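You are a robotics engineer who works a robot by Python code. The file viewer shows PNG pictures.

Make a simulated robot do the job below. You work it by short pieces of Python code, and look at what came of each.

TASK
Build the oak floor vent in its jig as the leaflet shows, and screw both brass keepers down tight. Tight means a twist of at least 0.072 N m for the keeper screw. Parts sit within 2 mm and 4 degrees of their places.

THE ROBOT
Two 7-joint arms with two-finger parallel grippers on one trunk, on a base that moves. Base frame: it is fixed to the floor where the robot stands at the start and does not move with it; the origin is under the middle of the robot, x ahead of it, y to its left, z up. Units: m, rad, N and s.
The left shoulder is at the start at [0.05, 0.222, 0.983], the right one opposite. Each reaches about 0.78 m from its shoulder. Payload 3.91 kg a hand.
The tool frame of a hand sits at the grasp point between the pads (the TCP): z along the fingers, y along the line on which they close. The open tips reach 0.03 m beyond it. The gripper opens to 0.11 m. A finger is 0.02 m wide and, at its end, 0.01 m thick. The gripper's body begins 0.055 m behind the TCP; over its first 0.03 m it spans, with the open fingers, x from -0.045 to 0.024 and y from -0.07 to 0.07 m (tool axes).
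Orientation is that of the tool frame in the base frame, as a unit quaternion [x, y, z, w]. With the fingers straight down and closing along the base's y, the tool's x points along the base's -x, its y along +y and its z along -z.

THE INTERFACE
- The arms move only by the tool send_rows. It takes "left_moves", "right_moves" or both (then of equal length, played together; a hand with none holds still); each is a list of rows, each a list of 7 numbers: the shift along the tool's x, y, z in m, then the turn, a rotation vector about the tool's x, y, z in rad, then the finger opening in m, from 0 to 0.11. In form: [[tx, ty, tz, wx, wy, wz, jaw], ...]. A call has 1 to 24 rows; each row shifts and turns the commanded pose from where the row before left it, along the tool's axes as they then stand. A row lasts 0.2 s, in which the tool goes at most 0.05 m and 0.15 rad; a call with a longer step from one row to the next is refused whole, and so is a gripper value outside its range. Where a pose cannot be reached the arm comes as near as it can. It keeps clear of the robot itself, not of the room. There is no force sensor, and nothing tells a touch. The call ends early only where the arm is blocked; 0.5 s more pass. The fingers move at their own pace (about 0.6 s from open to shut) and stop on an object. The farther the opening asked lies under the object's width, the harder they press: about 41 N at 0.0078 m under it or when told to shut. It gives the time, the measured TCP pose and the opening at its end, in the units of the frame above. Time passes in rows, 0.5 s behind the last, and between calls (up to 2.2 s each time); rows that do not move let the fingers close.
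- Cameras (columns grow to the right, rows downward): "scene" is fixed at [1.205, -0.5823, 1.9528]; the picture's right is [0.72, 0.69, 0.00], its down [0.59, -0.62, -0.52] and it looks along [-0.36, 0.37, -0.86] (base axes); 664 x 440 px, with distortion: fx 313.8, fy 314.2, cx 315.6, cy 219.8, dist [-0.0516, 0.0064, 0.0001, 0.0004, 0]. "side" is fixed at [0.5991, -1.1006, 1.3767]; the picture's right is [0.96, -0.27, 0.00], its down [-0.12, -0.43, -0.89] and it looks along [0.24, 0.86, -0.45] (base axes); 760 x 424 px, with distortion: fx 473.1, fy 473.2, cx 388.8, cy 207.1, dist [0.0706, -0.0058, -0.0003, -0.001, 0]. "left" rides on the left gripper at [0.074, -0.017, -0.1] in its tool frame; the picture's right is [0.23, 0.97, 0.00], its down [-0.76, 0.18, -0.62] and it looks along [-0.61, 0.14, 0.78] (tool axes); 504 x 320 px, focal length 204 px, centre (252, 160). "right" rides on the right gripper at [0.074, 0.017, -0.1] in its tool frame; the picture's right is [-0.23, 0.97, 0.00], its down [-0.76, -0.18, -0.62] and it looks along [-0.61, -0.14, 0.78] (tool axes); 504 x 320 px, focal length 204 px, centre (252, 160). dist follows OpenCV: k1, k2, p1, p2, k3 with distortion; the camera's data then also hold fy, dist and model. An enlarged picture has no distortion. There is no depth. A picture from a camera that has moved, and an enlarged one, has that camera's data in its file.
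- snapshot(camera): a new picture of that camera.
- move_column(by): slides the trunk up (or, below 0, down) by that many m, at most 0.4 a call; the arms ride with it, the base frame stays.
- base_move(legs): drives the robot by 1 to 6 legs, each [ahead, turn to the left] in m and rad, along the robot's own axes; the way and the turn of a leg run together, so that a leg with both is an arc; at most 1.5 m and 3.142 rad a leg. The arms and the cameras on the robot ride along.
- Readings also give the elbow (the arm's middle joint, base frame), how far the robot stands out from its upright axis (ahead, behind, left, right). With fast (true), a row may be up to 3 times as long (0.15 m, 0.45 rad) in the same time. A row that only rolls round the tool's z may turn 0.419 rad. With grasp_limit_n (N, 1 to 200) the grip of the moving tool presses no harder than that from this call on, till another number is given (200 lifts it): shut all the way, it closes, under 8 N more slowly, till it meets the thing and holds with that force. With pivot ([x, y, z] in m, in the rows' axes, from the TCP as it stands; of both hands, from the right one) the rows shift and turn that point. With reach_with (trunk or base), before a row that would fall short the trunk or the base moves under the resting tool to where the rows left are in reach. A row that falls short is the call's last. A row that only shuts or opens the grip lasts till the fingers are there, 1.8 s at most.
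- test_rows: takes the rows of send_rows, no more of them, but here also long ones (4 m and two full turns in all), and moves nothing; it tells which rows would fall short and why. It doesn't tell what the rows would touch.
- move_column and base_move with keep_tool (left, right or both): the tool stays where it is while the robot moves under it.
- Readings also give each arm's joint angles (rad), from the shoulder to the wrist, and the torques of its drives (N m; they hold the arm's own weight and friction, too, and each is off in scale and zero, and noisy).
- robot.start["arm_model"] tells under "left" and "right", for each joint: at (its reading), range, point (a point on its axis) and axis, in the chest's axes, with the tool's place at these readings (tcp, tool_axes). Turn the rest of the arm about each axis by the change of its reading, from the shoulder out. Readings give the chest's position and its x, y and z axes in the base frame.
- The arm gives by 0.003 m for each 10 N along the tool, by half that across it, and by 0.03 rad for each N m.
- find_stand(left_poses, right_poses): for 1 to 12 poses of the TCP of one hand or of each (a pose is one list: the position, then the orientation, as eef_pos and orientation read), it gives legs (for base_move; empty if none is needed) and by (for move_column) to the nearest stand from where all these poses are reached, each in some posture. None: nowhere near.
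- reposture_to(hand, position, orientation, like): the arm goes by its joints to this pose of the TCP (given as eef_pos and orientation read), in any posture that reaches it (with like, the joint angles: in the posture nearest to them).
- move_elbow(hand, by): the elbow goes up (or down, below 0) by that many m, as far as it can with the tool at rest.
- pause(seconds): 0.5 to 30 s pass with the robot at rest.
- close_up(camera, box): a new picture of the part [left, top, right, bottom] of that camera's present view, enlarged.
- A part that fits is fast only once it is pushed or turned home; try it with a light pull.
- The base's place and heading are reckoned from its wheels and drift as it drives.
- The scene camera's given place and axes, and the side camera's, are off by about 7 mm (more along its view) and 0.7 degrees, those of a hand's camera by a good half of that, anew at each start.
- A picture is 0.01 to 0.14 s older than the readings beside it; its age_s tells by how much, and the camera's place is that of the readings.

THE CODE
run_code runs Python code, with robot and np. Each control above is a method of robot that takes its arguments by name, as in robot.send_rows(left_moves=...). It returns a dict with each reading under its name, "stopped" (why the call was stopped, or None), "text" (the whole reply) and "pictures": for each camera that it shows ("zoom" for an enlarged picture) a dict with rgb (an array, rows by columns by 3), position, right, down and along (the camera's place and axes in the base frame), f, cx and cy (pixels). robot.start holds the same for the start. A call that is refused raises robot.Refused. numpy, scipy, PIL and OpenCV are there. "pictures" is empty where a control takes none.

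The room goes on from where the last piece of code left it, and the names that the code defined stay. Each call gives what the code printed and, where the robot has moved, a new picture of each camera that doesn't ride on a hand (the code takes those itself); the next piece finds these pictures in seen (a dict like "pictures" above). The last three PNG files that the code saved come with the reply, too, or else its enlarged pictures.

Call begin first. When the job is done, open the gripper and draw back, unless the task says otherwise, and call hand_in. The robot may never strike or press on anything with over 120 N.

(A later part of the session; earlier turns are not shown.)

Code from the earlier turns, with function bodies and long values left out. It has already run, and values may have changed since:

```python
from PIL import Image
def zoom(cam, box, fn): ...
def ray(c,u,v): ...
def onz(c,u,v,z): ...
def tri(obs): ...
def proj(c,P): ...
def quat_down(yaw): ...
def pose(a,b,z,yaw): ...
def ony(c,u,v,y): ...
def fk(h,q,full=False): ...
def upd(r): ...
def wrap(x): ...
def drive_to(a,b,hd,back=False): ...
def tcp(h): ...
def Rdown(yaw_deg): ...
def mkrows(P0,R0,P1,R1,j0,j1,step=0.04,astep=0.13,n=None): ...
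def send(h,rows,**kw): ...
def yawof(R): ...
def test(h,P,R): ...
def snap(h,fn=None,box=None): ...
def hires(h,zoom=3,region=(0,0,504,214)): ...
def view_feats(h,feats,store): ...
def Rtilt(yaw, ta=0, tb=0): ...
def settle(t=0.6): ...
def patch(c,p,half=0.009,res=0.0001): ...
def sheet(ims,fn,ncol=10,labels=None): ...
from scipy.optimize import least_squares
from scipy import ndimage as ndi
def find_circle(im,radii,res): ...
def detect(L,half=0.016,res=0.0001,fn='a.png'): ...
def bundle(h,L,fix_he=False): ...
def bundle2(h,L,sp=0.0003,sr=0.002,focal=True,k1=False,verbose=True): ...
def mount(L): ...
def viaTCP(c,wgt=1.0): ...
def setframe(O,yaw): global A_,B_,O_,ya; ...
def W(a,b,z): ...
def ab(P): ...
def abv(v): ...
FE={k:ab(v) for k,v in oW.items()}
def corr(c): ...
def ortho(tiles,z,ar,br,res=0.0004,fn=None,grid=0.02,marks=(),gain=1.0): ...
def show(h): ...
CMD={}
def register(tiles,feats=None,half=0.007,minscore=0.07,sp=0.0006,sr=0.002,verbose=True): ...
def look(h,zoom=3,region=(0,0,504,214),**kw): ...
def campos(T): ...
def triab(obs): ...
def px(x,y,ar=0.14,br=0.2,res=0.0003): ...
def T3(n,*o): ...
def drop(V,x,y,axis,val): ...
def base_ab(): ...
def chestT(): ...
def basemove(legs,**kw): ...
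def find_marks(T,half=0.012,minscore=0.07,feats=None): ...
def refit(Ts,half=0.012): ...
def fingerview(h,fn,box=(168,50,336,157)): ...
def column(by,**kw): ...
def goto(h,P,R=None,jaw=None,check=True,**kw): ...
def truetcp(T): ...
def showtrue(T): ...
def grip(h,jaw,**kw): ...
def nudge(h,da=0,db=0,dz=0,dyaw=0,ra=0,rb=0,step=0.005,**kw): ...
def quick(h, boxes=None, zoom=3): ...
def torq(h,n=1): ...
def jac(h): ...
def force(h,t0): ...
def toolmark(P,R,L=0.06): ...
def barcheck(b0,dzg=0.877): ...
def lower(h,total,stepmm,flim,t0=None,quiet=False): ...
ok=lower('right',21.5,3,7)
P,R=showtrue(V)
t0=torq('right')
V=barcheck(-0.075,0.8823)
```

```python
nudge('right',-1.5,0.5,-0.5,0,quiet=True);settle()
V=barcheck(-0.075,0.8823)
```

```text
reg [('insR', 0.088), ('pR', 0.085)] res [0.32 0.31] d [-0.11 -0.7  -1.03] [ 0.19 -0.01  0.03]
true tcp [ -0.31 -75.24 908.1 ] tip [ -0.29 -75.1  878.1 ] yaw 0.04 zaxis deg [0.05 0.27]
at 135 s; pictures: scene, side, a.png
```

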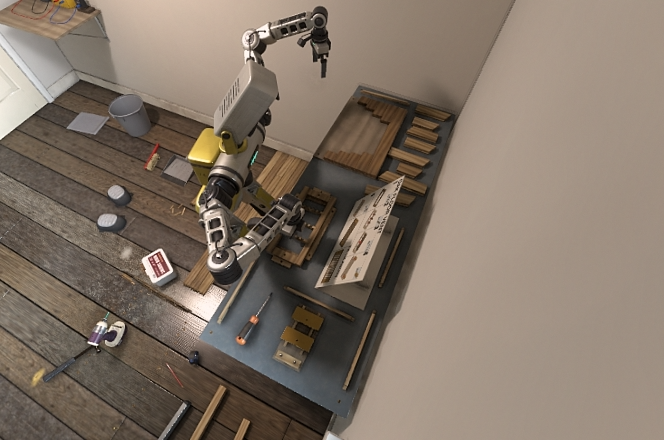

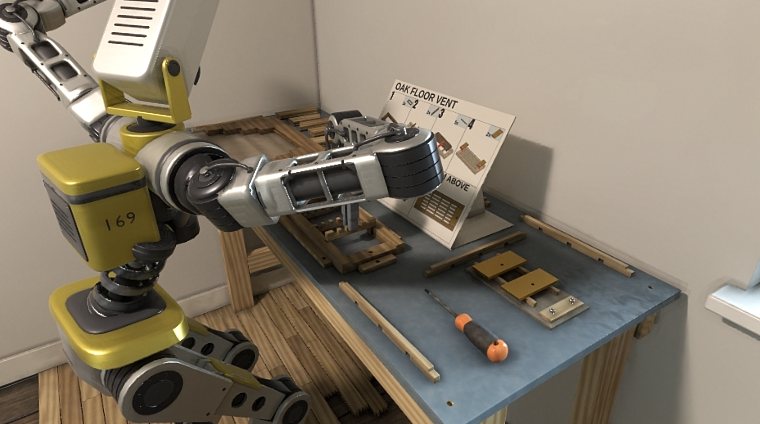

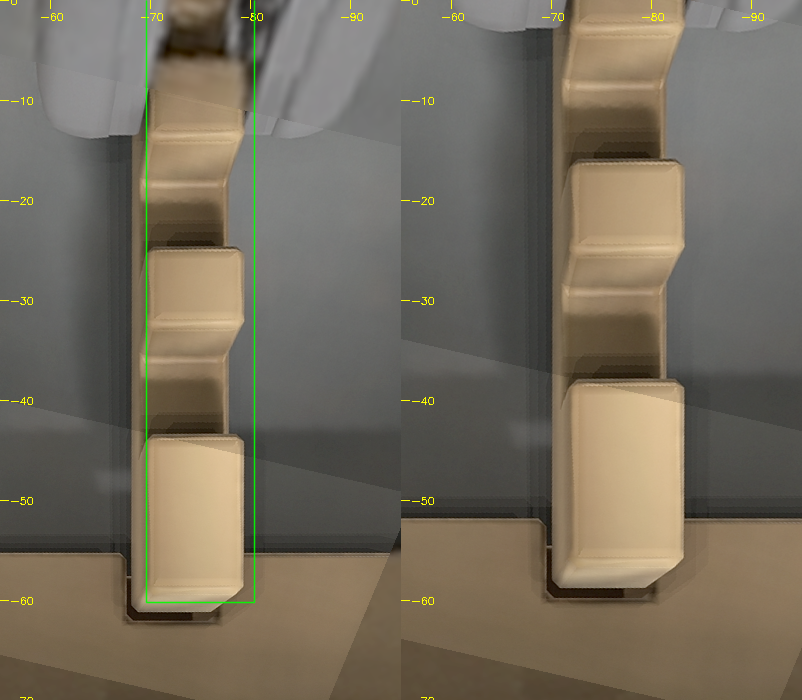

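```python
ok=lower('right',21.5,3.5,7)
print(ok)
if ok:
    t0=torq('right');nudge('right',dz=-3.5,quiet=True);print(force('right',t0),tcp('right')[0][2]);nudge('right',dz=3,quiet=True)
    V=barcheck(-0.075,0.8823)
    grip('right',0.024)
    nudge('right',dz=50,step=0.02,quiet=True)
    goto('right',W(-0.02,-0.01,0.99),Rdown(0));settle()
    V=look('right',3,(0,0,504,160),feats={k:v for k,v in FE.items() if k[0]=='p'})
    print({k:((v-FE[k][:2])*1000).round(2) for k,v in find_marks(V).items()})
    ortho(V,0.864,(-0.1,0.1),(-0.2,0.2),0.0003,'b.png',gain=1.3);
```

```text
cmd z 903.0 meas [ -0.8 -74.5 904.1] F [ 0.1 -0.4 -0.5]
cmd z 899.5 meas [  0.1 -74.9 899.8] F [-0.2 -0.5 -0.3]
cmd z 896.0 meas [ -0.9 -73.4 897.5] F [-0.3 -0.5 -0.1]
cmd z 892.5 meas [ -1.3 -75.4 893.9] F [-0.4 -0.4 -0.3]
cmd z 889.0 meas [ -1.3 -74.8 891.4] F [-0.3  0.1 -0.3]
cmd z 885.5 meas [ -0.7 -74.2 888.5] F [-0.2  0.8 -1. ]
True
[ 0.2 -0.1 -7.1] 0.8871
reg [('insR', 0.089), ('pR', 0.087)] res [0.37 0.35] d [ 1.23 -0.89 -0.52] [ 0.18 -0.05  0.15]
true tcp [ -0.04 -75.27 886.9 ] tip [ -0.09 -75.14 856.9 ] yaw 0.12 zaxis deg [-0.1   0.25]
jaw 0.0239
err mm [ 1.01 -0.06  0.9 ] rot deg [ 0.03  0.23 -0.04] right ab [-19.  -10.1 990.9] yaw -0.04 z-axis [-0.004  0.001 -1.   ] jaw 0.0239 q [2.222, 0.754, -1.785, 2.183, -1.047, 1.51, -1.578] elb [-0.037 -0.298  1.188]
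reg [('pFR', 0.094), ('pL', 0.111), ('pR', 0.104)] res [0.04 0.01 0.03] d [-0.08  0.57  0.34] [ 0.03 -0.02 -0.03]
{'insL': array([0.03, 0.74]), 'insR': array([0.23, 0.64]), 'pFR': array([ 0.11, -0.03]), 'pL': array([-0.01, -0.01]), 'pR': array([-0.02,  0.01])}
at 144 s; pictures: scene, side, a.png, b.png
```

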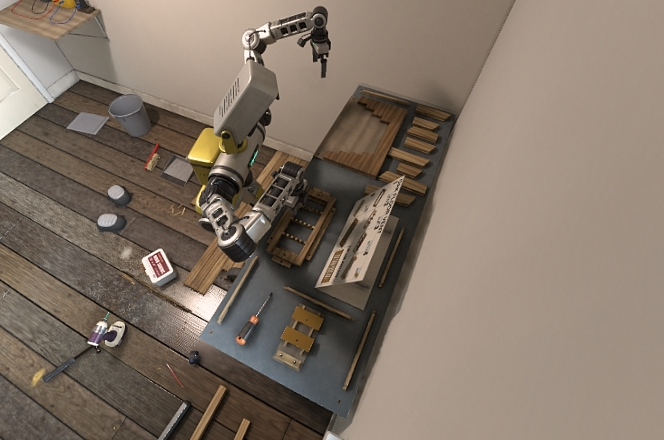

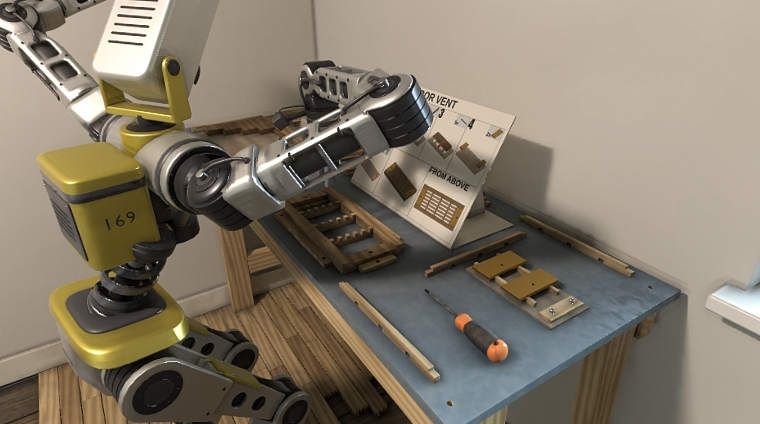

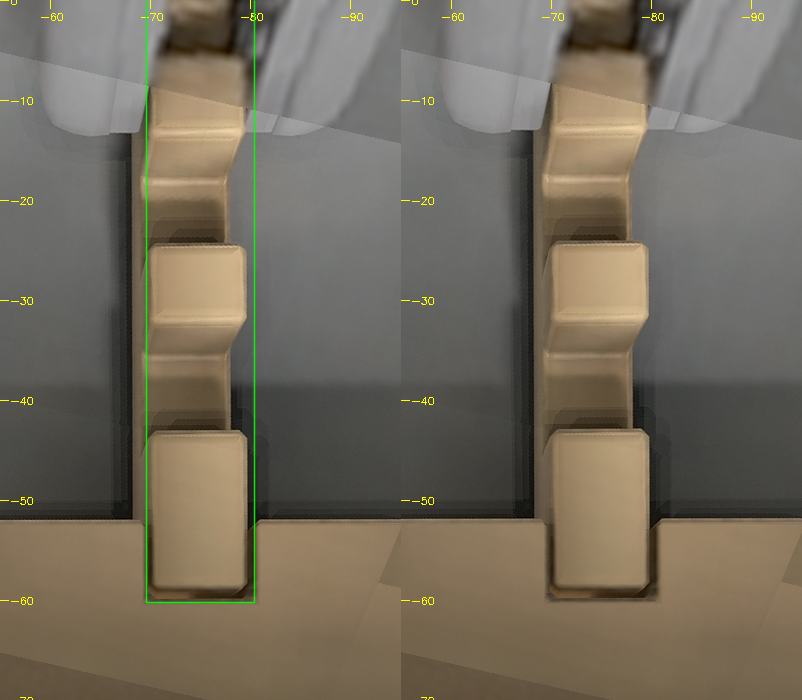

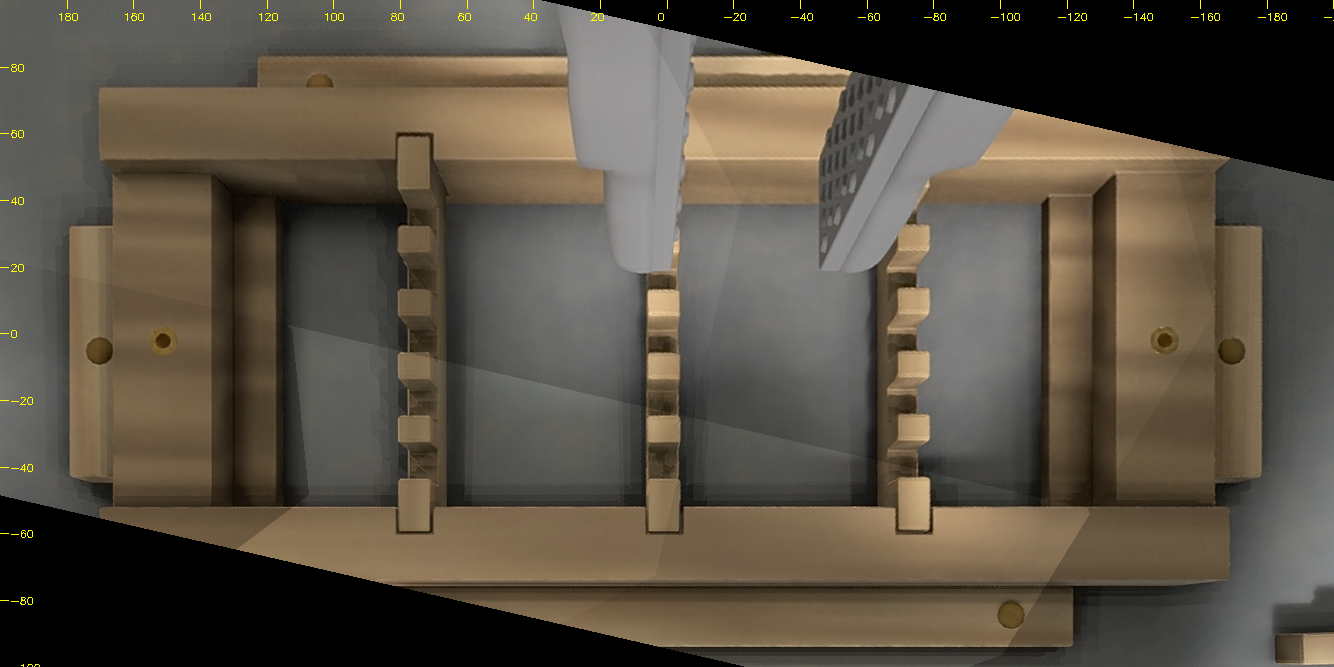

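```python
FE['insL'][:2]+=[0.0001,0.0007];FE['insR'][:2]+=[0.0001,0.0007]
goto('right',W(0.0,-0.2,1.0),Rdown(-20),jaw=0.11)
goto('right',W(-0.04,-0.33,1.0),Rdown(-10));settle()
S1=look('right',3,(0,0,504,214))
ortho(S1,0.860,(-0.14,0.25),(-0.54,-0.14),0.0004,'a.png',gain=1.3);
goto('right',W(0.16,-0.34,1.0),Rdown(-10));settle()
S2=look('right',3,(0,0,504,214))
ortho(S2,0.860,(0.03,0.45),(-0.54,-0.14),0.0004,'b.png',gain=1.3);
```

```text
err mm [-1.22 -1.29  1.2 ] rot deg [0.4  0.11 0.08] right ab [  -1.2 -201.3 1001.2] yaw -19.92 z-axis [-0.002  0.007 -1.   ] jaw 0.11 q [2.316, 1.431, -1.813, 2.217, -1.173, 1.894, -1.749] elb [-0.153 -0.425  1.087]
err mm [ 1.42 -0.1  -1.1 ] rot deg [0.   0.   0.05] right ab [ -38.6 -330.1  998.9] yaw -9.95 z-axis [ 0.  0. -1.] jaw 0.11 q [1.487, 1.888, -0.986, 2.143, -1.255, 1.972, -2.436] elb [-0.275 -0.446  1.072]
reg [('insR', 0.101), ('pR', 0.108)] res [0.11 0.14] d [0.63 0.83 0.08] [ 0.07 -0.06 -0.06]
err mm [-1.39 -0.26  2.4 ] rot deg [-0.11  0.03 -0.06] right ab [ 158.6 -340.3 1002.4] yaw -10.06 z-axis [-0.    -0.002 -1.   ] jaw 0.11 q [-0.422, 2.112, 0.342, 1.365, -1.063, 1.546, -2.77] elb [-0.128 -0.38   1.189]
no marks
at 152 s; pictures: scene, side, a.png, b.png
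```

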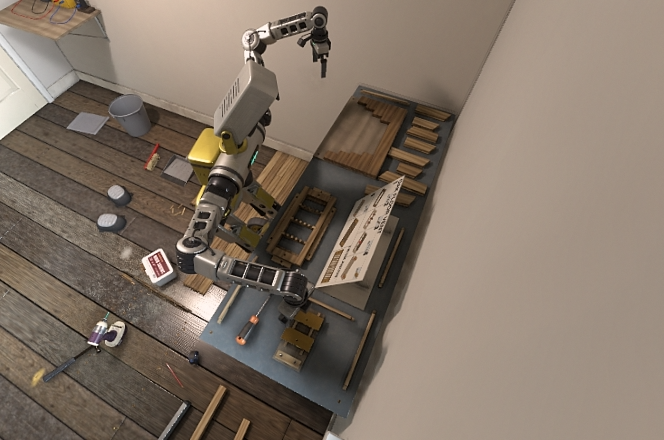

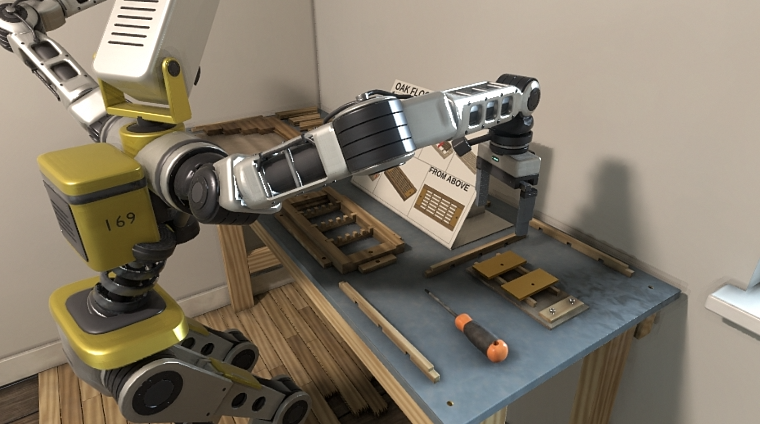

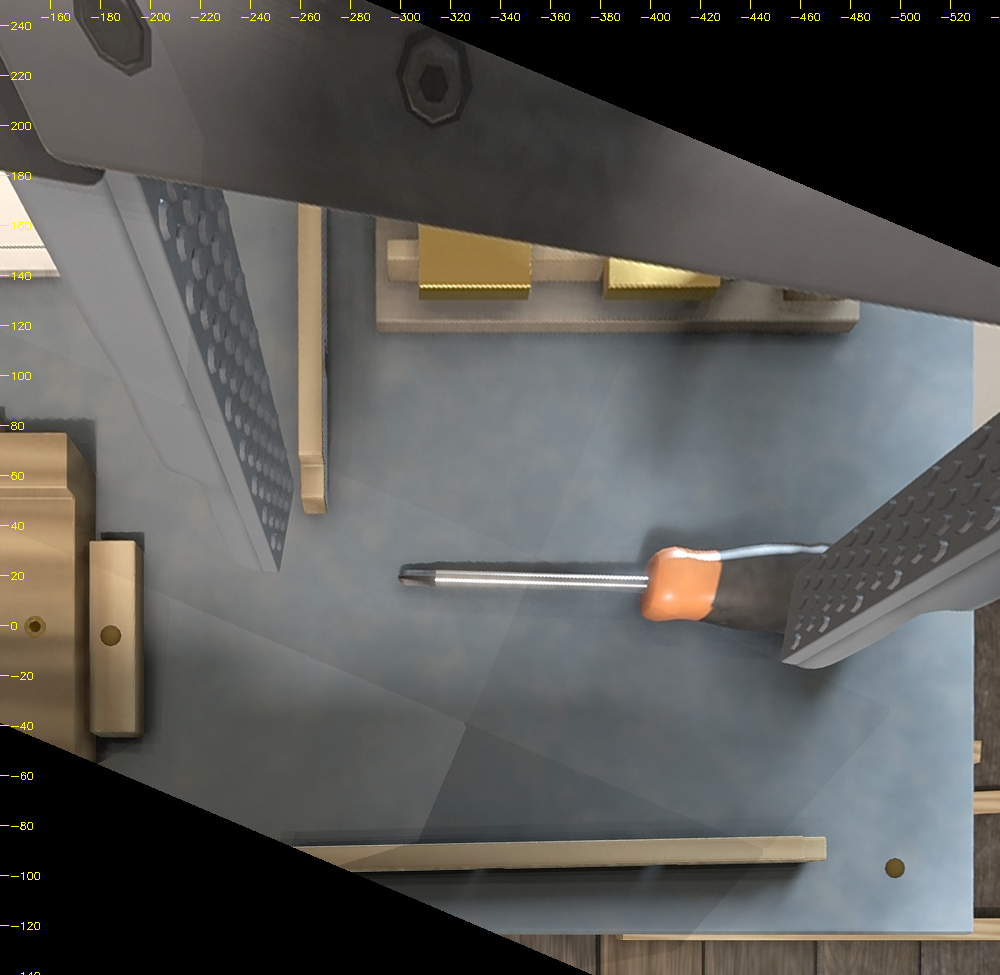

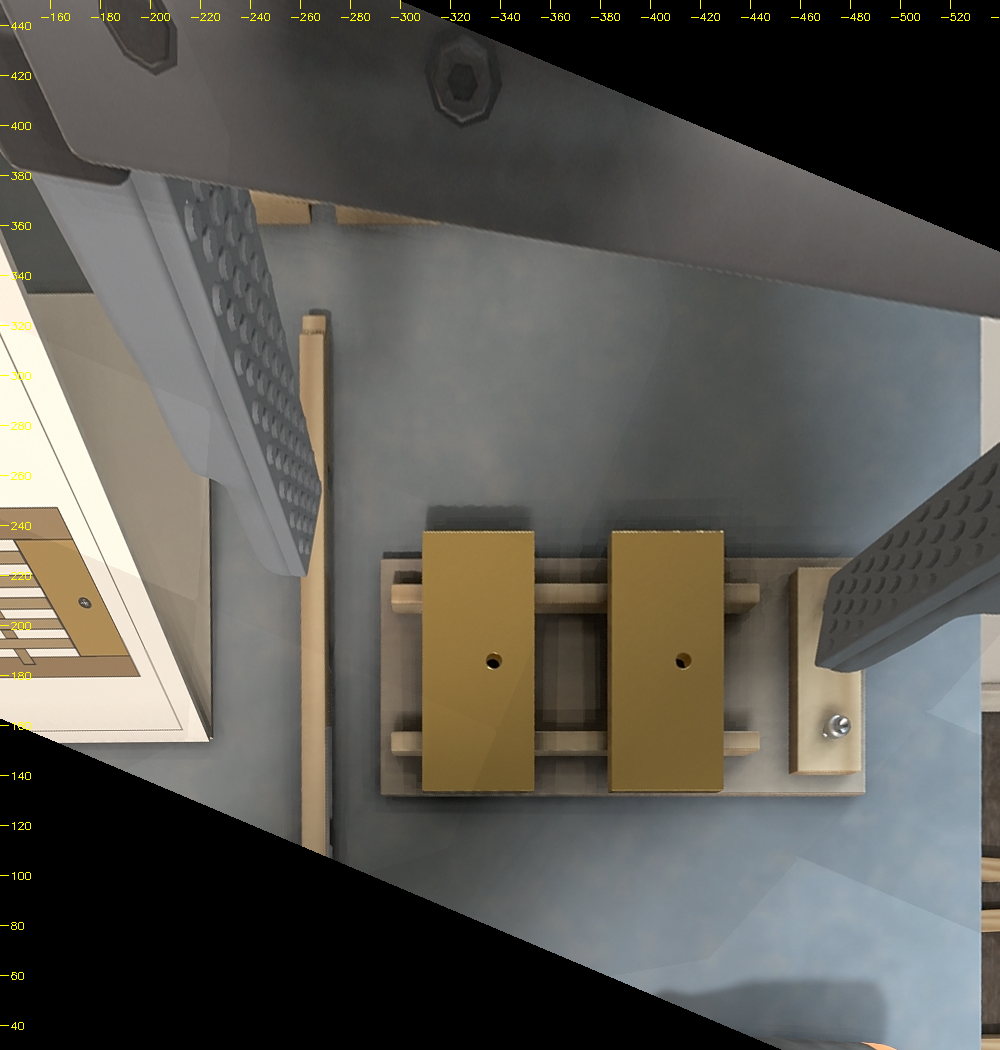

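```python
goto('right',W(0.08,-0.33,0.98),Rdown(-60),jaw=0.04)
goto('right',W(-0.0928,-0.305,0.96),Rdown(-88.7))
goto('right',W(-0.0928,-0.305,0.905),Rdown(-88.7),step=0.02);settle()
V=look('right',3,(0,0,504,160));P,R=showtrue(V)
ortho(V,0.860,(-0.13,-0.05),(-0.36,-0.19),0.0002,'a.png',gain=1.3,grid=0.01,marks=toolmark(P,R));snap('right','b.png');snap('right','c.png',[195,0,321,80]);
```

```text
err mm [ 0.81 -1.44 -1.4 ] rot deg [ 0.29 -0.38  0.15] right ab [  80.8 -331.4  978.6] yaw -59.85 z-axis [ 0.007  0.005 -1.   ] jaw 0.0397 q [0.108, 1.974, -0.061, 1.77, -1.162, 1.538, -1.735] elb [-0.194 -0.419  1.169]
err mm [-0.47  0.09  0.4 ] rot deg [ 0.21 -0.27  0.06] right ab [ -93.3 -304.9  960.4] yaw -88.64 z-axis [ 0.005  0.004 -1.   ] jaw 0.0397 q [0.894, 2.396, -0.796, 2.409, -1.052, 1.382, -1.234] elb [-0.365 -0.391  1.195]
err mm [-0.48  0.41  1.  ] rot deg [ 0.21 -0.27  0.06] right ab [ -93.3 -304.6  906. ] yaw -88.64 z-axis [ 0.005  0.004 -1.   ] jaw 0.0397 q [0.927, 2.309, -1.025, 2.473, -1.272, 1.267, -1.157] elb [-0.353 -0.406  1.175]
no marks
true tcp [ -93.23 -304.33  906.18] tip [ -93.08 -304.21  876.18] yaw -88.68 zaxis deg [0.3  0.24]
at 157 s; pictures: scene, side, a.png, b.png, c.png
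```

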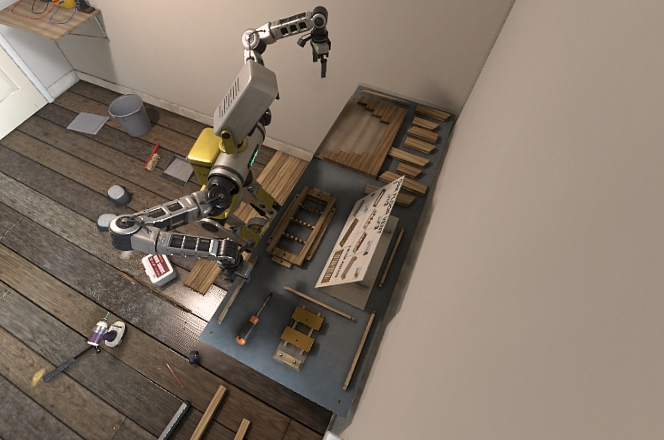

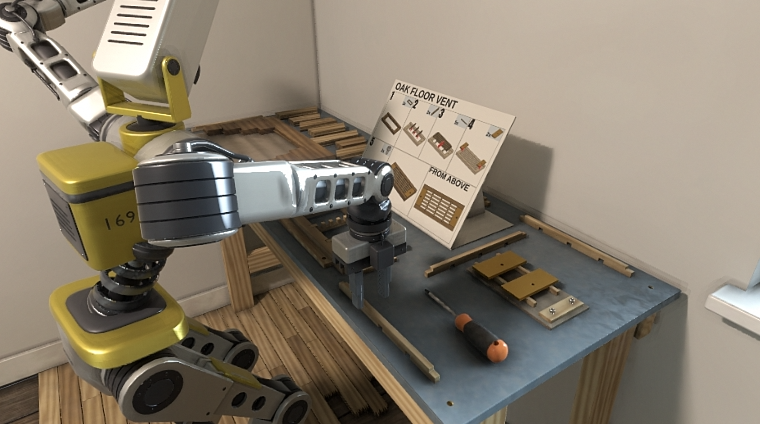

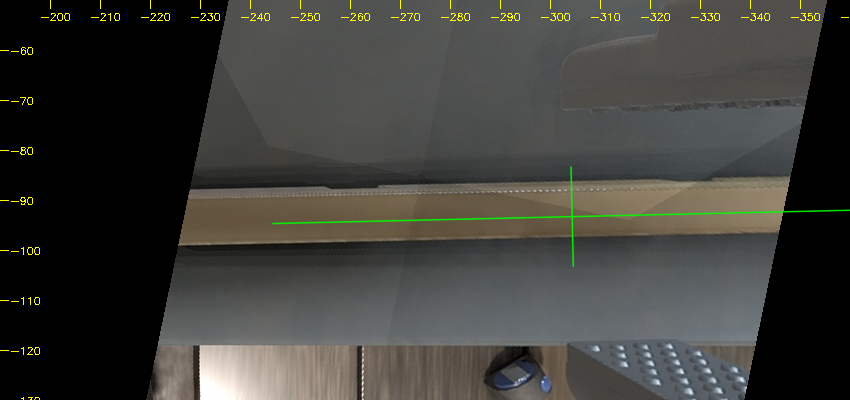

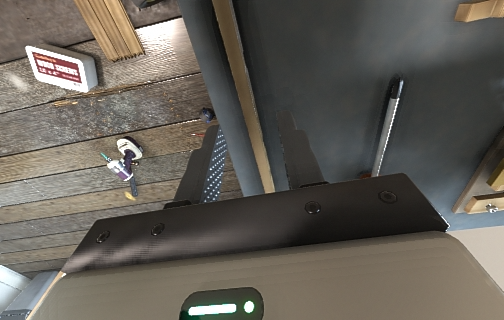

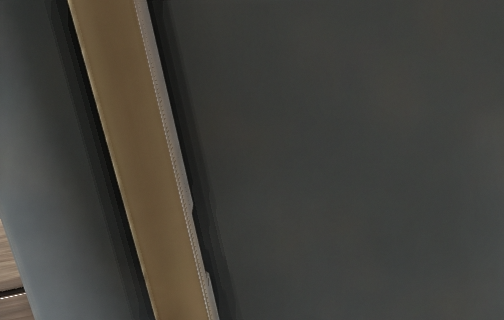

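```python
print(campos(V))
Z=[snap('right',box=[200,20,284,73.3])]
o1=ortho(V+Z,0.840,(-0.105,-0.075),(-0.30,-0.235),0.0001,'ret',gain=1.8,grid=0.01)
register(S1)
print(campos(S1))
o2=ortho(S1,0.854,(-0.105,-0.075),(-0.495,-0.43),0.0001,'ret',gain=1.0,grid=0.01)
o3=ortho(S1,0.860,(-0.105,-0.075),(-0.495,-0.43),0.0001,'ret',gain=1.0,grid=0.01)
Image.fromarray(np.vstack([o[:300,:650] for o in(o1,o2,o3)])).save('a.png')
```

```text
[-0.0765 -0.2297  1.0096]
reg [('insR', 0.101), ('pR', 0.108)] res [0.11 0.14] d [0.63 0.83 0.08] [ 0.07 -0.06 -0.06]
[-0.1086 -0.2968  1.102 ]
at 157 s; pictures: a.png
```

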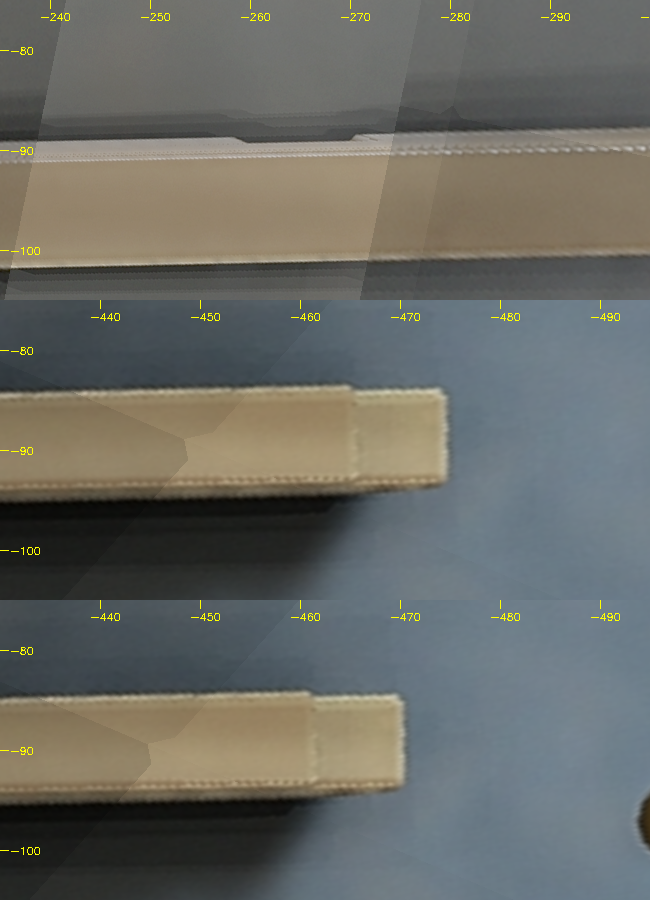

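```python
goto('right',W(-0.06,-0.32,0.96),Rdown(-88.7),jaw=0.11,quiet=True)
goto('right',W(-0.06,-0.33,1.0),Rdown(-170));settle()
S3=look('right',3,(0,0,504,214));print(campos(S3))
o=[ortho(S3,z,(-0.125,-0.065),(-0.49,-0.18),0.00025,'ret',gain=1.3,grid=0.01) for z in(0.860,0.854,0.840)]
Image.fromarray(np.vstack(o)).save('a.png')
```

```text
err mm [0.28 0.3  1.3 ] rot deg [ 0.11 -0.12  0.26] right ab [ -59.7 -329.7 1001.3] yaw -169.74 z-axis [ 0.002  0.002 -1.   ] jaw 0.1101 q [0.82, 2.32, -0.661, 2.197, -1.005, 1.513, 0.115] elb [-0.342 -0.397  1.195]
reg [('insR', 0.099), ('pFR', 0.102), ('pR', 0.1)] res [0.22 0.05 0.2 ] d [ 0.58  0.76 -0.33] [ 0.04 -0.01 -0.04]
[ 0.0172 -0.3355  1.1041]
at 161 s; pictures: scene, side, a.png
```

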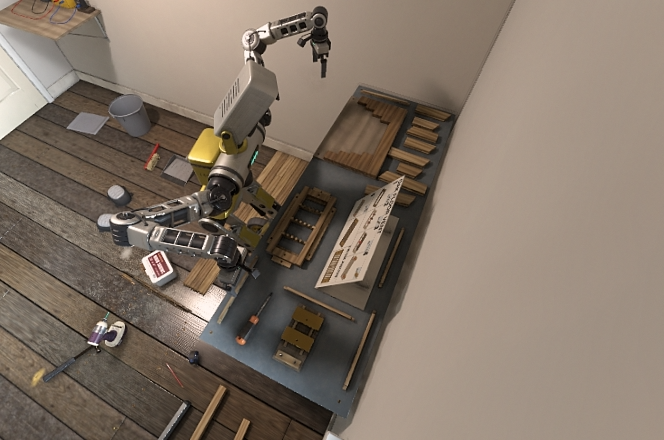

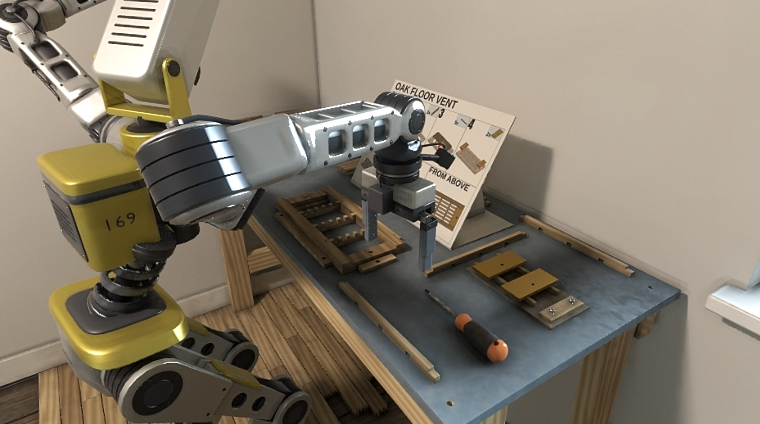

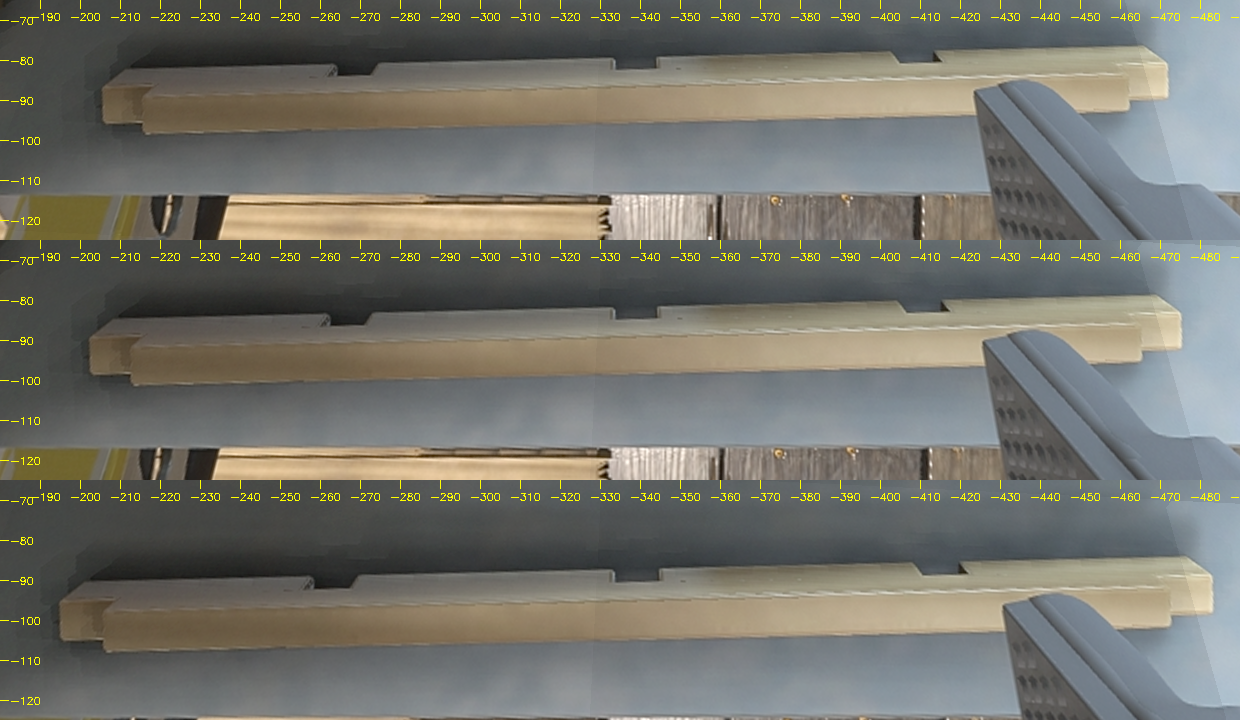

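```python
goto('right',W(-0.0926,-0.3095,0.96),Rdown(-88.7),jaw=0.03,quiet=True)
goto('right',W(-0.0926,-0.3095,0.90),Rdown(-88.7),step=0.02)
t0=torq('right')
goto('right',W(-0.0926,-0.3095,0.8815),Rdown(-88.7),step=0.006);print(force('right',t0))
grip('right',0.0)
goto('right',W(-0.0926,-0.3095,0.93),Rdown(-88.7),step=0.01)
print(test('right',W(0.0,-0.25,0.94),Rdown(-90)))
zoom('side',[300,220,480,400],'a.png');
```

```text
err mm [ 0.39 -0.77  0.9 ] rot deg [0.18 0.14 0.12] right ab [ -92.2 -310.3  900.9] yaw -88.58 z-axis [-0.002  0.003 -1.   ] jaw 0.0304 q [1.105, 2.248, -1.122, 2.456, -1.328, 1.398, -1.141] elb [-0.356 -0.419  1.138]
err mm [ 1.   -1.17  0.9 ] rot deg [0.18 0.14 0.12] right ab [ -91.6 -310.7  882.4] yaw -88.58 z-axis [-0.002  0.003 -1.   ] jaw 0.0304 q [1.084, 2.232, -1.192, 2.463, -1.395, 1.333, -1.127] elb [-0.352 -0.417  1.137]
[ 0.1  0.3 -1.5]
jaw 0.0086
err mm [-0.92  1.1  -0.7 ] rot deg [0.11 0.23 0.22] right ab [ -93.5 -308.4  929.3] yaw -88.48 z-axis [-0.004  0.002 -1.   ] jaw 0.0086 q [1.138, 2.251, -1.019, 2.438, -1.239, 1.497, -1.145] elb [-0.359 -0.42   1.135]
every row is in reach
at 168 s; pictures: scene, side, a.png
```

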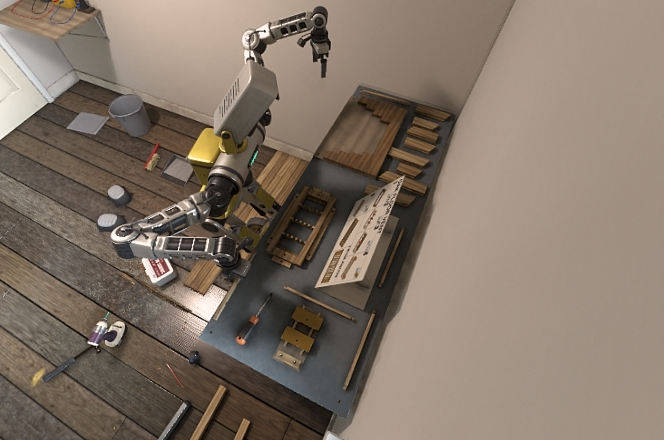

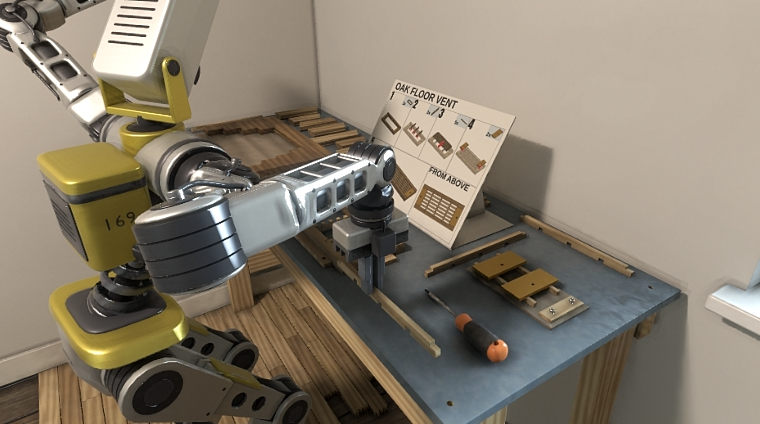

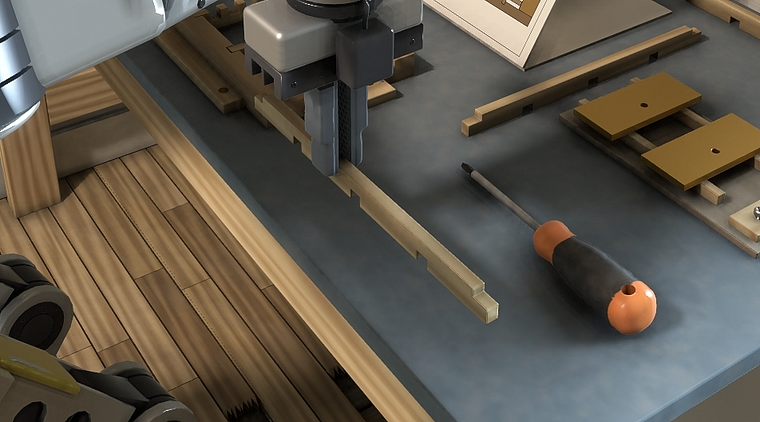

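```python
goto('right',W(0.0,-0.25,0.94),Rdown(-90),quiet=True)
goto('right',W(0.019,0.029,0.94),Rdown(-90))
goto('right',W(0.019,0.029,0.909),Rdown(-90),step=0.01);settle()
V=look('right',4,(60,0,440,150));P,R=showtrue(V)
ztop=P[2]-0.8825+0.860;print(ztop)
ortho(V,0.864,(-0.07,0.08),(-0.02,0.13),0.00018,'a.png',gain=1.6,grid=0.01);
```

```text
err mm [0.38 0.1  1.4 ] rot deg [ 0.07 -0.09 -0.2 ] right ab [ 19.4  29.1 941.4] yaw -90.20 z-axis [ 0.002  0.001 -1.   ] jaw 0.0086 q [1.639, 0.625, -1.37, 2.047, -1.412, 1.754, 0.077] elb [ 0.021 -0.254  1.076]
err mm [0.16 0.07 1.7 ] rot deg [ 0.07 -0.09 -0.13] right ab [ 19.2  29.1 910.7] yaw -90.13 z-axis [ 0.002  0.001 -1.   ] jaw 0.0086 q [1.578, 0.639, -1.41, 2.073, -1.487, 1.709, 0.073] elb [ 0.017 -0.257  1.06 ]
no marks
true tcp [ 19.23  29.31 911.1 ] tip [ 19.27  29.43 881.1 ] yaw -90.09 zaxis deg [0.06 0.22]
0.8885966025888015
at 173 s; pictures: scene, side, a.png
```

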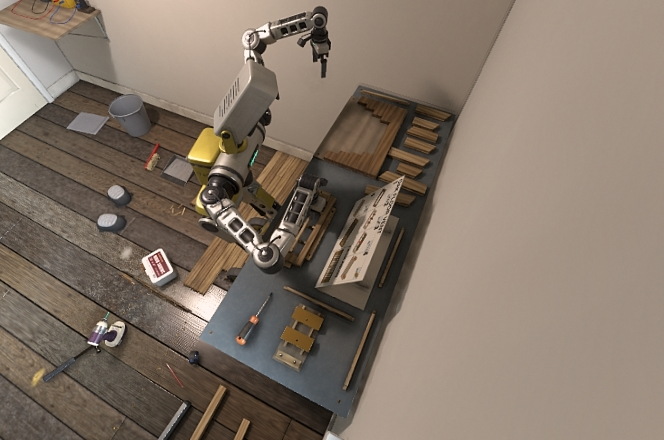

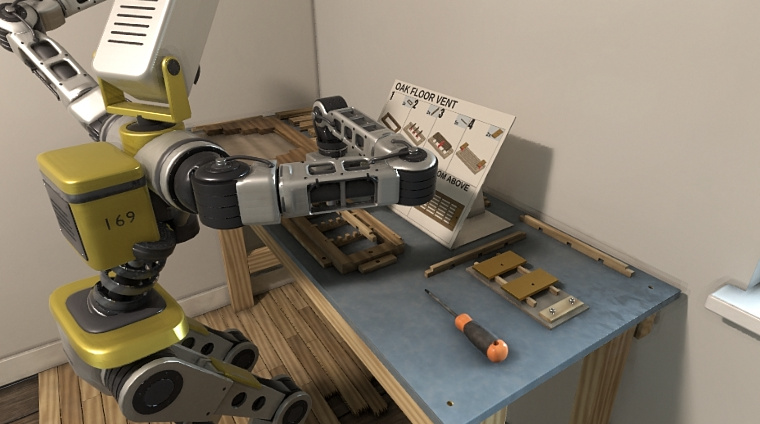

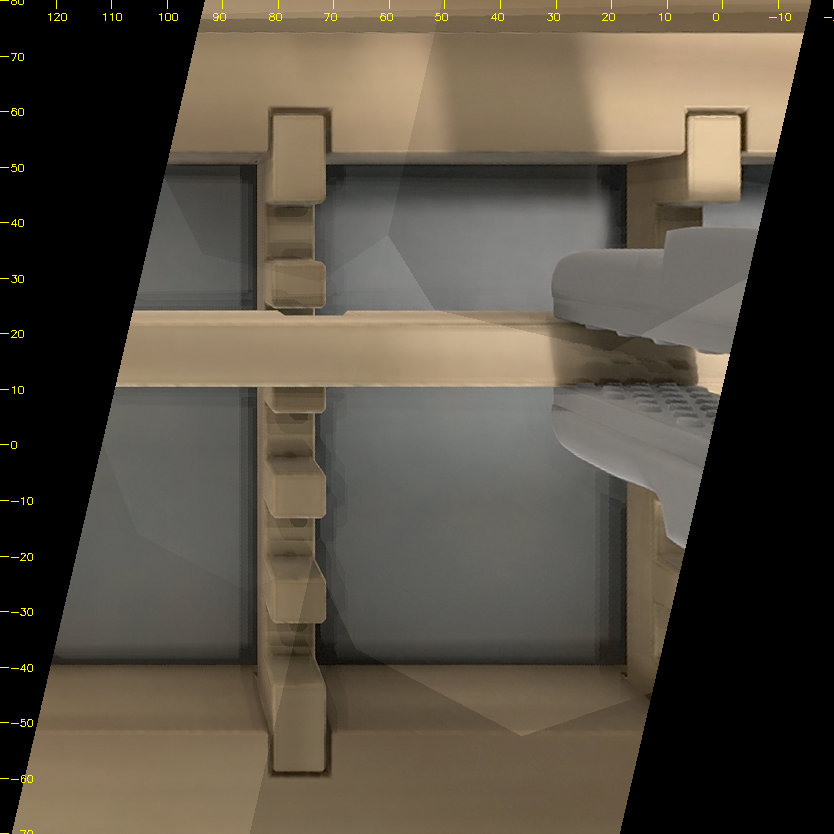

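```python
def edge_b(T,z,a0,br,win=0.0015,res=0.0001,sign=0):
    # line running along b near a=a0; returns a at mid (mm), turn (deg), rms
    im=ortho(T,z,(a0-win,a0+win),br,res).astype(np.float32);ok=(im.sum(2)>0).all(0)
    g=ndi.gaussian_filter(np.log(im.mean(2)+10),(1.0,4),order=(1,0));g=np.abs(g) if sign==0 else g*sign
    g[:2]=0;g[-2:]=0;y=g.argmax(0);xs=np.arange(g.shape[1]);y=np.clip(y,1,g.shape[0]-2)
    d=g[y-1,xs]-2*g[y,xs]+g[y+1,xs];yy=y+np.clip(0.5*(g[y-1,xs]-g[y+1,xs])/np.where(np.abs(d)>1e-9,d,1),-1,1)
    aa=(a0+win-yy*res)[ok]*1000;bb=(br[1]-xs*res)[ok]*1000;bm=(br[0]+br[1])*500
    s=least_squares(lambda x:x[0]+x[1]*(bb-bm)-aa,[np.median(aa),0],loss='cauchy',f_scale=0.08)
    return round(s.x[0],2),round(-np.degrees(s.x[1]),3),round(float(np.median(np.abs(s.fun))),3)
def slatcheck(a0,zg=0.8825,b0=0.029,bb=0.0757,fn='a.png',wide=True):
    V=hires('right',4,(140,0,390,150));V.append(snap('right',box=[215,15,299,68.3]))
    P,R=showtrue(V);ztop=P[2]-zg+0.860;zb=ztop-0.02;print('slat top %.1f bottom %.1f'%(ztop*1000,zb*1000),'cam',campos(V))
    br=(b0+0.008,b0+0.07);p=ab(P)
    print('slat -a top edge',edge_b(V,ztop,p[0]-0.0049,br),' +a bottom edge',edge_b(V,zb,p[0]+0.0049,br))
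    for a_ in(0.0523,0.074,-0.0523):
        try: print('rail',a_,edge_b(V,0.864,a_,(b0+0.0,b0+0.065),0.0012))
        except Exception as e: pass
    o1=ortho(V,zb,(a0-0.022,a0+0.022),(bb-0.015,bb+0.015),0.00007,'ret',gain=1.6,grid=0.005)
    o2=ortho(V,0.864,(a0-0.022,a0+0.022),(bb-0.015,bb+0.015),0.00007,'ret',gain=1.6,grid=0.005)
    Image.fromarray(np.hstack([o1,o2])).save(fn);return V
nudge('right',-0.2,1.3,-3,0,quiet=True);settle()
V=slatcheck(0.019)
```

```text
true tcp [ 18.97  29.85 907.2 ] tip [ 18.99  29.97 877.2 ] yaw -90.08 zaxis deg [0.05 0.22]
slat top 884.7 bottom 864.7 cam [0.038  0.104  1.0106]
slat -a top edge (np.float64(14.74), np.float64(0.036), 0.006)  +a bottom edge (np.float64(24.32), np.float64(-0.02), 0.01)
rail 0.0523 (np.float64(52.99), np.float64(0.0), 0.057)
rail 0.074 (np.float64(74.39), np.float64(0.019), 0.038)
rail -0.0523 (np.float64(-51.33), np.float64(-0.023), 0.014)
at 174 s; pictures: scene, side, a.png
```

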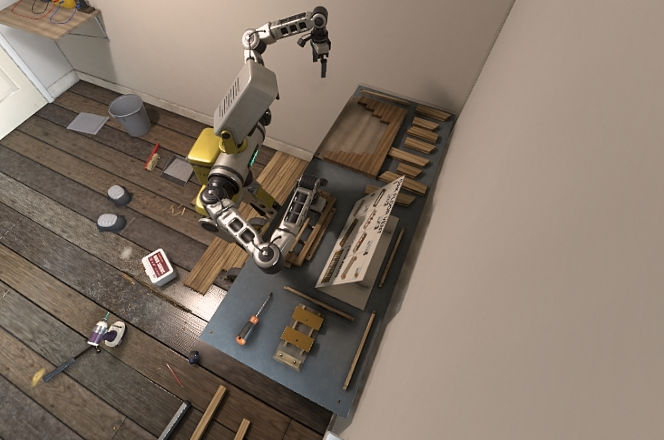

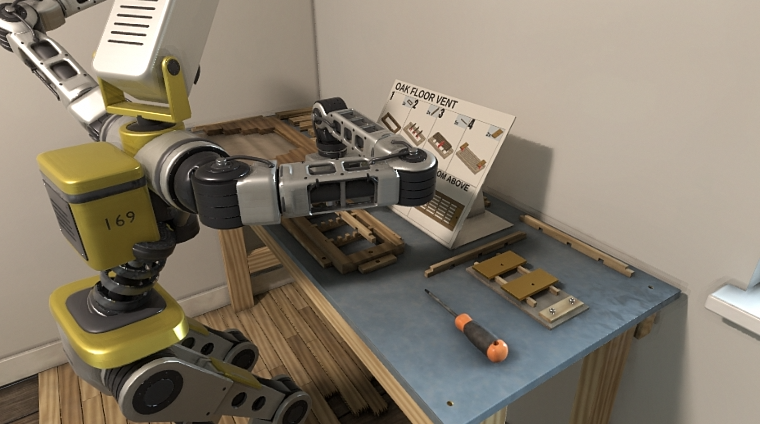

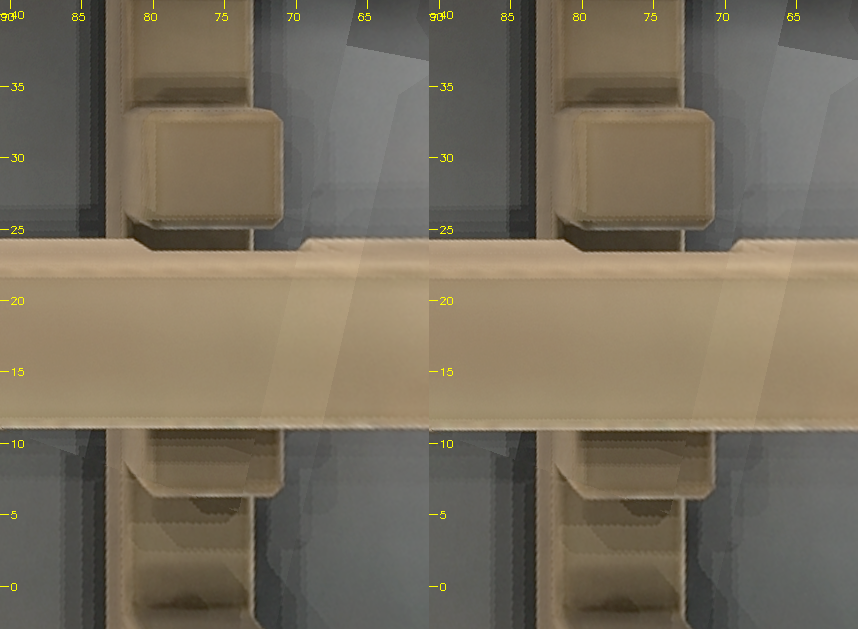

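```python
nudge('right',0.15,0.3,0,0,quiet=True)
ok=lower('right',20.5,2.5,6)
print(ok)
V=slatcheck(0.019)
zoom('side',[270,180,420,280],'b.png');
```

```text
cmd z 903.0 meas [ 19.6  30.1 904.9] F [ 0.   1.8 -0.7]
cmd z 900.5 meas [ 18.9  30.9 902.5] F [-0.8  3.4 -0.6]
cmd z 898.0 meas [ 19.1  29.2 899.9] F [-0.8  0.4  1. ]
cmd z 895.5 meas [ 19.5  28.9 897.9] F [-0.4  0.3 -0.1]
cmd z 893.0 meas [ 18.4  29.6 895.1] F [-0.5  0.2 -0.4]
cmd z 890.5 meas [ 18.1  30.3 892.9] F [-0.3  2.9 -0.2]
cmd z 888.0 meas [ 18.8  29.  890.1] F [-0.6 -0.  -0.5]
cmd z 885.5 meas [ 18.8  29.3 888.1] F [ 0.2  1.4 -1.5]
True
true tcp [ 18.25  29.66 887.95] tip [ 18.28  29.7  857.95] yaw -90.07 zaxis deg [0.05 0.07]
slat top 865.4 bottom 845.4 cam [0.0373 0.1041 0.9911]
slat -a top edge (np.float64(14.02), np.float64(0.033), 0.007)  +a bottom edge (np.float64(23.62), np.float64(0.054), 0.01)
rail 0.0523 (np.float64(52.03), np.float64(0.004), 0.052)
rail 0.074 (np.float64(73.48), np.float64(-0.003), 0.005)
rail -0.0523 (np.float64(-51.54), np.float64(-0.079), 0.012)
at 181 s; pictures: scene, side, a.png, b.png
```

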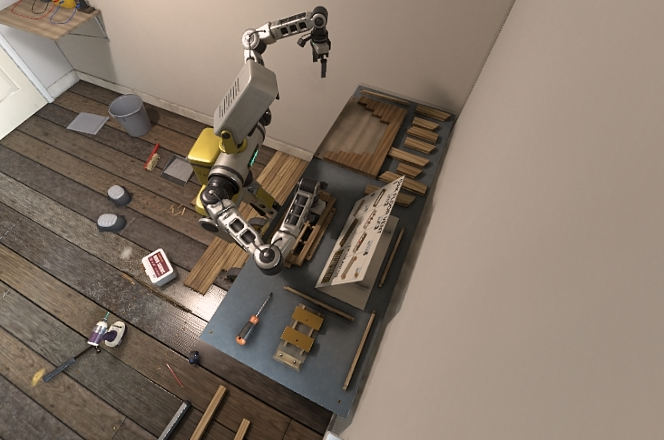

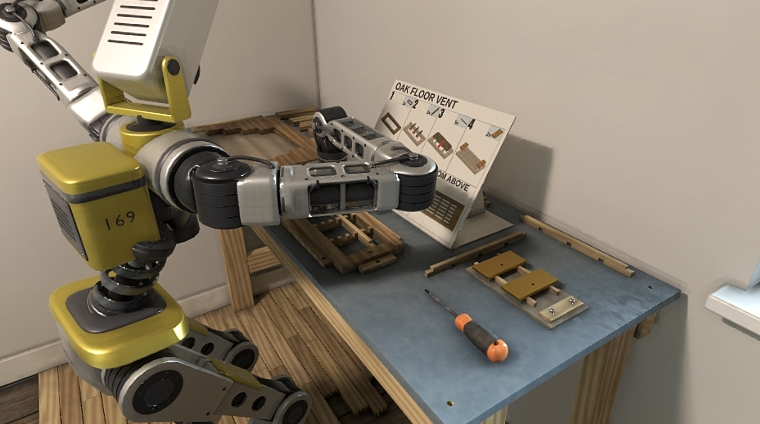

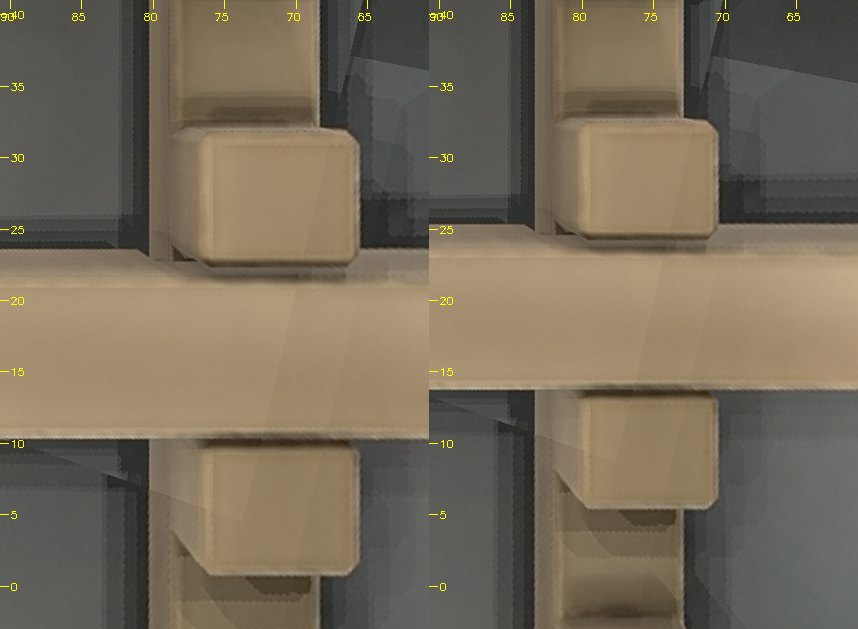

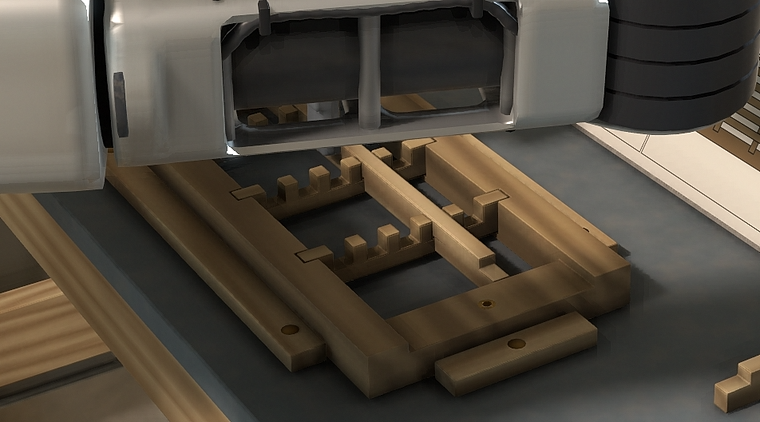

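```python
t0=torq('right');nudge('right',dz=-4.5,quiet=True);print(force('right',t0),tcp('right')[0][2]);nudge('right',dz=3.5,quiet=True)
grip('right',0.018)
nudge('right',dz=60,step=0.02,quiet=True)
goto('right',W(0.06,-0.2,0.96),Rdown(-30),jaw=0.03)
goto('right',W(0.150,-0.265,0.95),Rdown(0.2))
goto('right',W(0.150,-0.265,0.905),Rdown(0.2),step=0.015);settle()
V=look('right',3,(0,0,504,160));P,R=showtrue(V)
o1=ortho(V,0.860,(0.06,0.2),(-0.30,-0.23),0.0002,'ret',gain=1.3,grid=0.01,marks=toolmark(P,R))
o2=ortho(V,0.840,(0.06,0.2),(-0.30,-0.23),0.0002,'ret',gain=1.3,grid=0.01)
Image.fromarray(np.hstack([o1,o2])).save('a.png');snap('right','b.png');
```

```text
[  0.2   0.7 -11.6] 0.888
jaw 0.0178
err mm [-0.25 -1.93  1.2 ] rot deg [0.41 0.07 0.2 ] right ab [  59.7 -201.9  961.2] yaw -29.80 z-axis [-0.001  0.007 -1.   ] jaw 0.0298 q [1.559, 1.344, -1.21, 2.058, -1.4, 1.873, -1.677] elb [-0.119 -0.413  1.059]
err mm [0.48 0.27 0.4 ] rot deg [ 0.34 -0.05  0.46] right ab [ 150.5 -264.7  950.4] yaw 0.66 z-axis [ 0.001  0.006 -1.   ] jaw 0.0298 q [1.52, 1.246, -1.22, 1.618, -1.569, 1.869, -2.58] elb [-0.092 -0.397  1.056]
err mm [-0.67  2.3   1.6 ] rot deg [ 0.19 -0.26  0.23] right ab [ 149.3 -262.7  906.6] yaw 0.43 z-axis [ 0.005  0.003 -1.   ] jaw 0.0298 q [1.424, 1.274, -1.253, 1.658, -1.597, 1.745, -2.573] elb [-0.101 -0.399  1.046]
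no marks
true tcp [ 149.1  -263.15  906.45] tip [ 149.22 -263.05  876.45] yaw 0.43 zaxis deg [0.23 0.18]
at 189 s; pictures: scene, side, a.png, b.png
```

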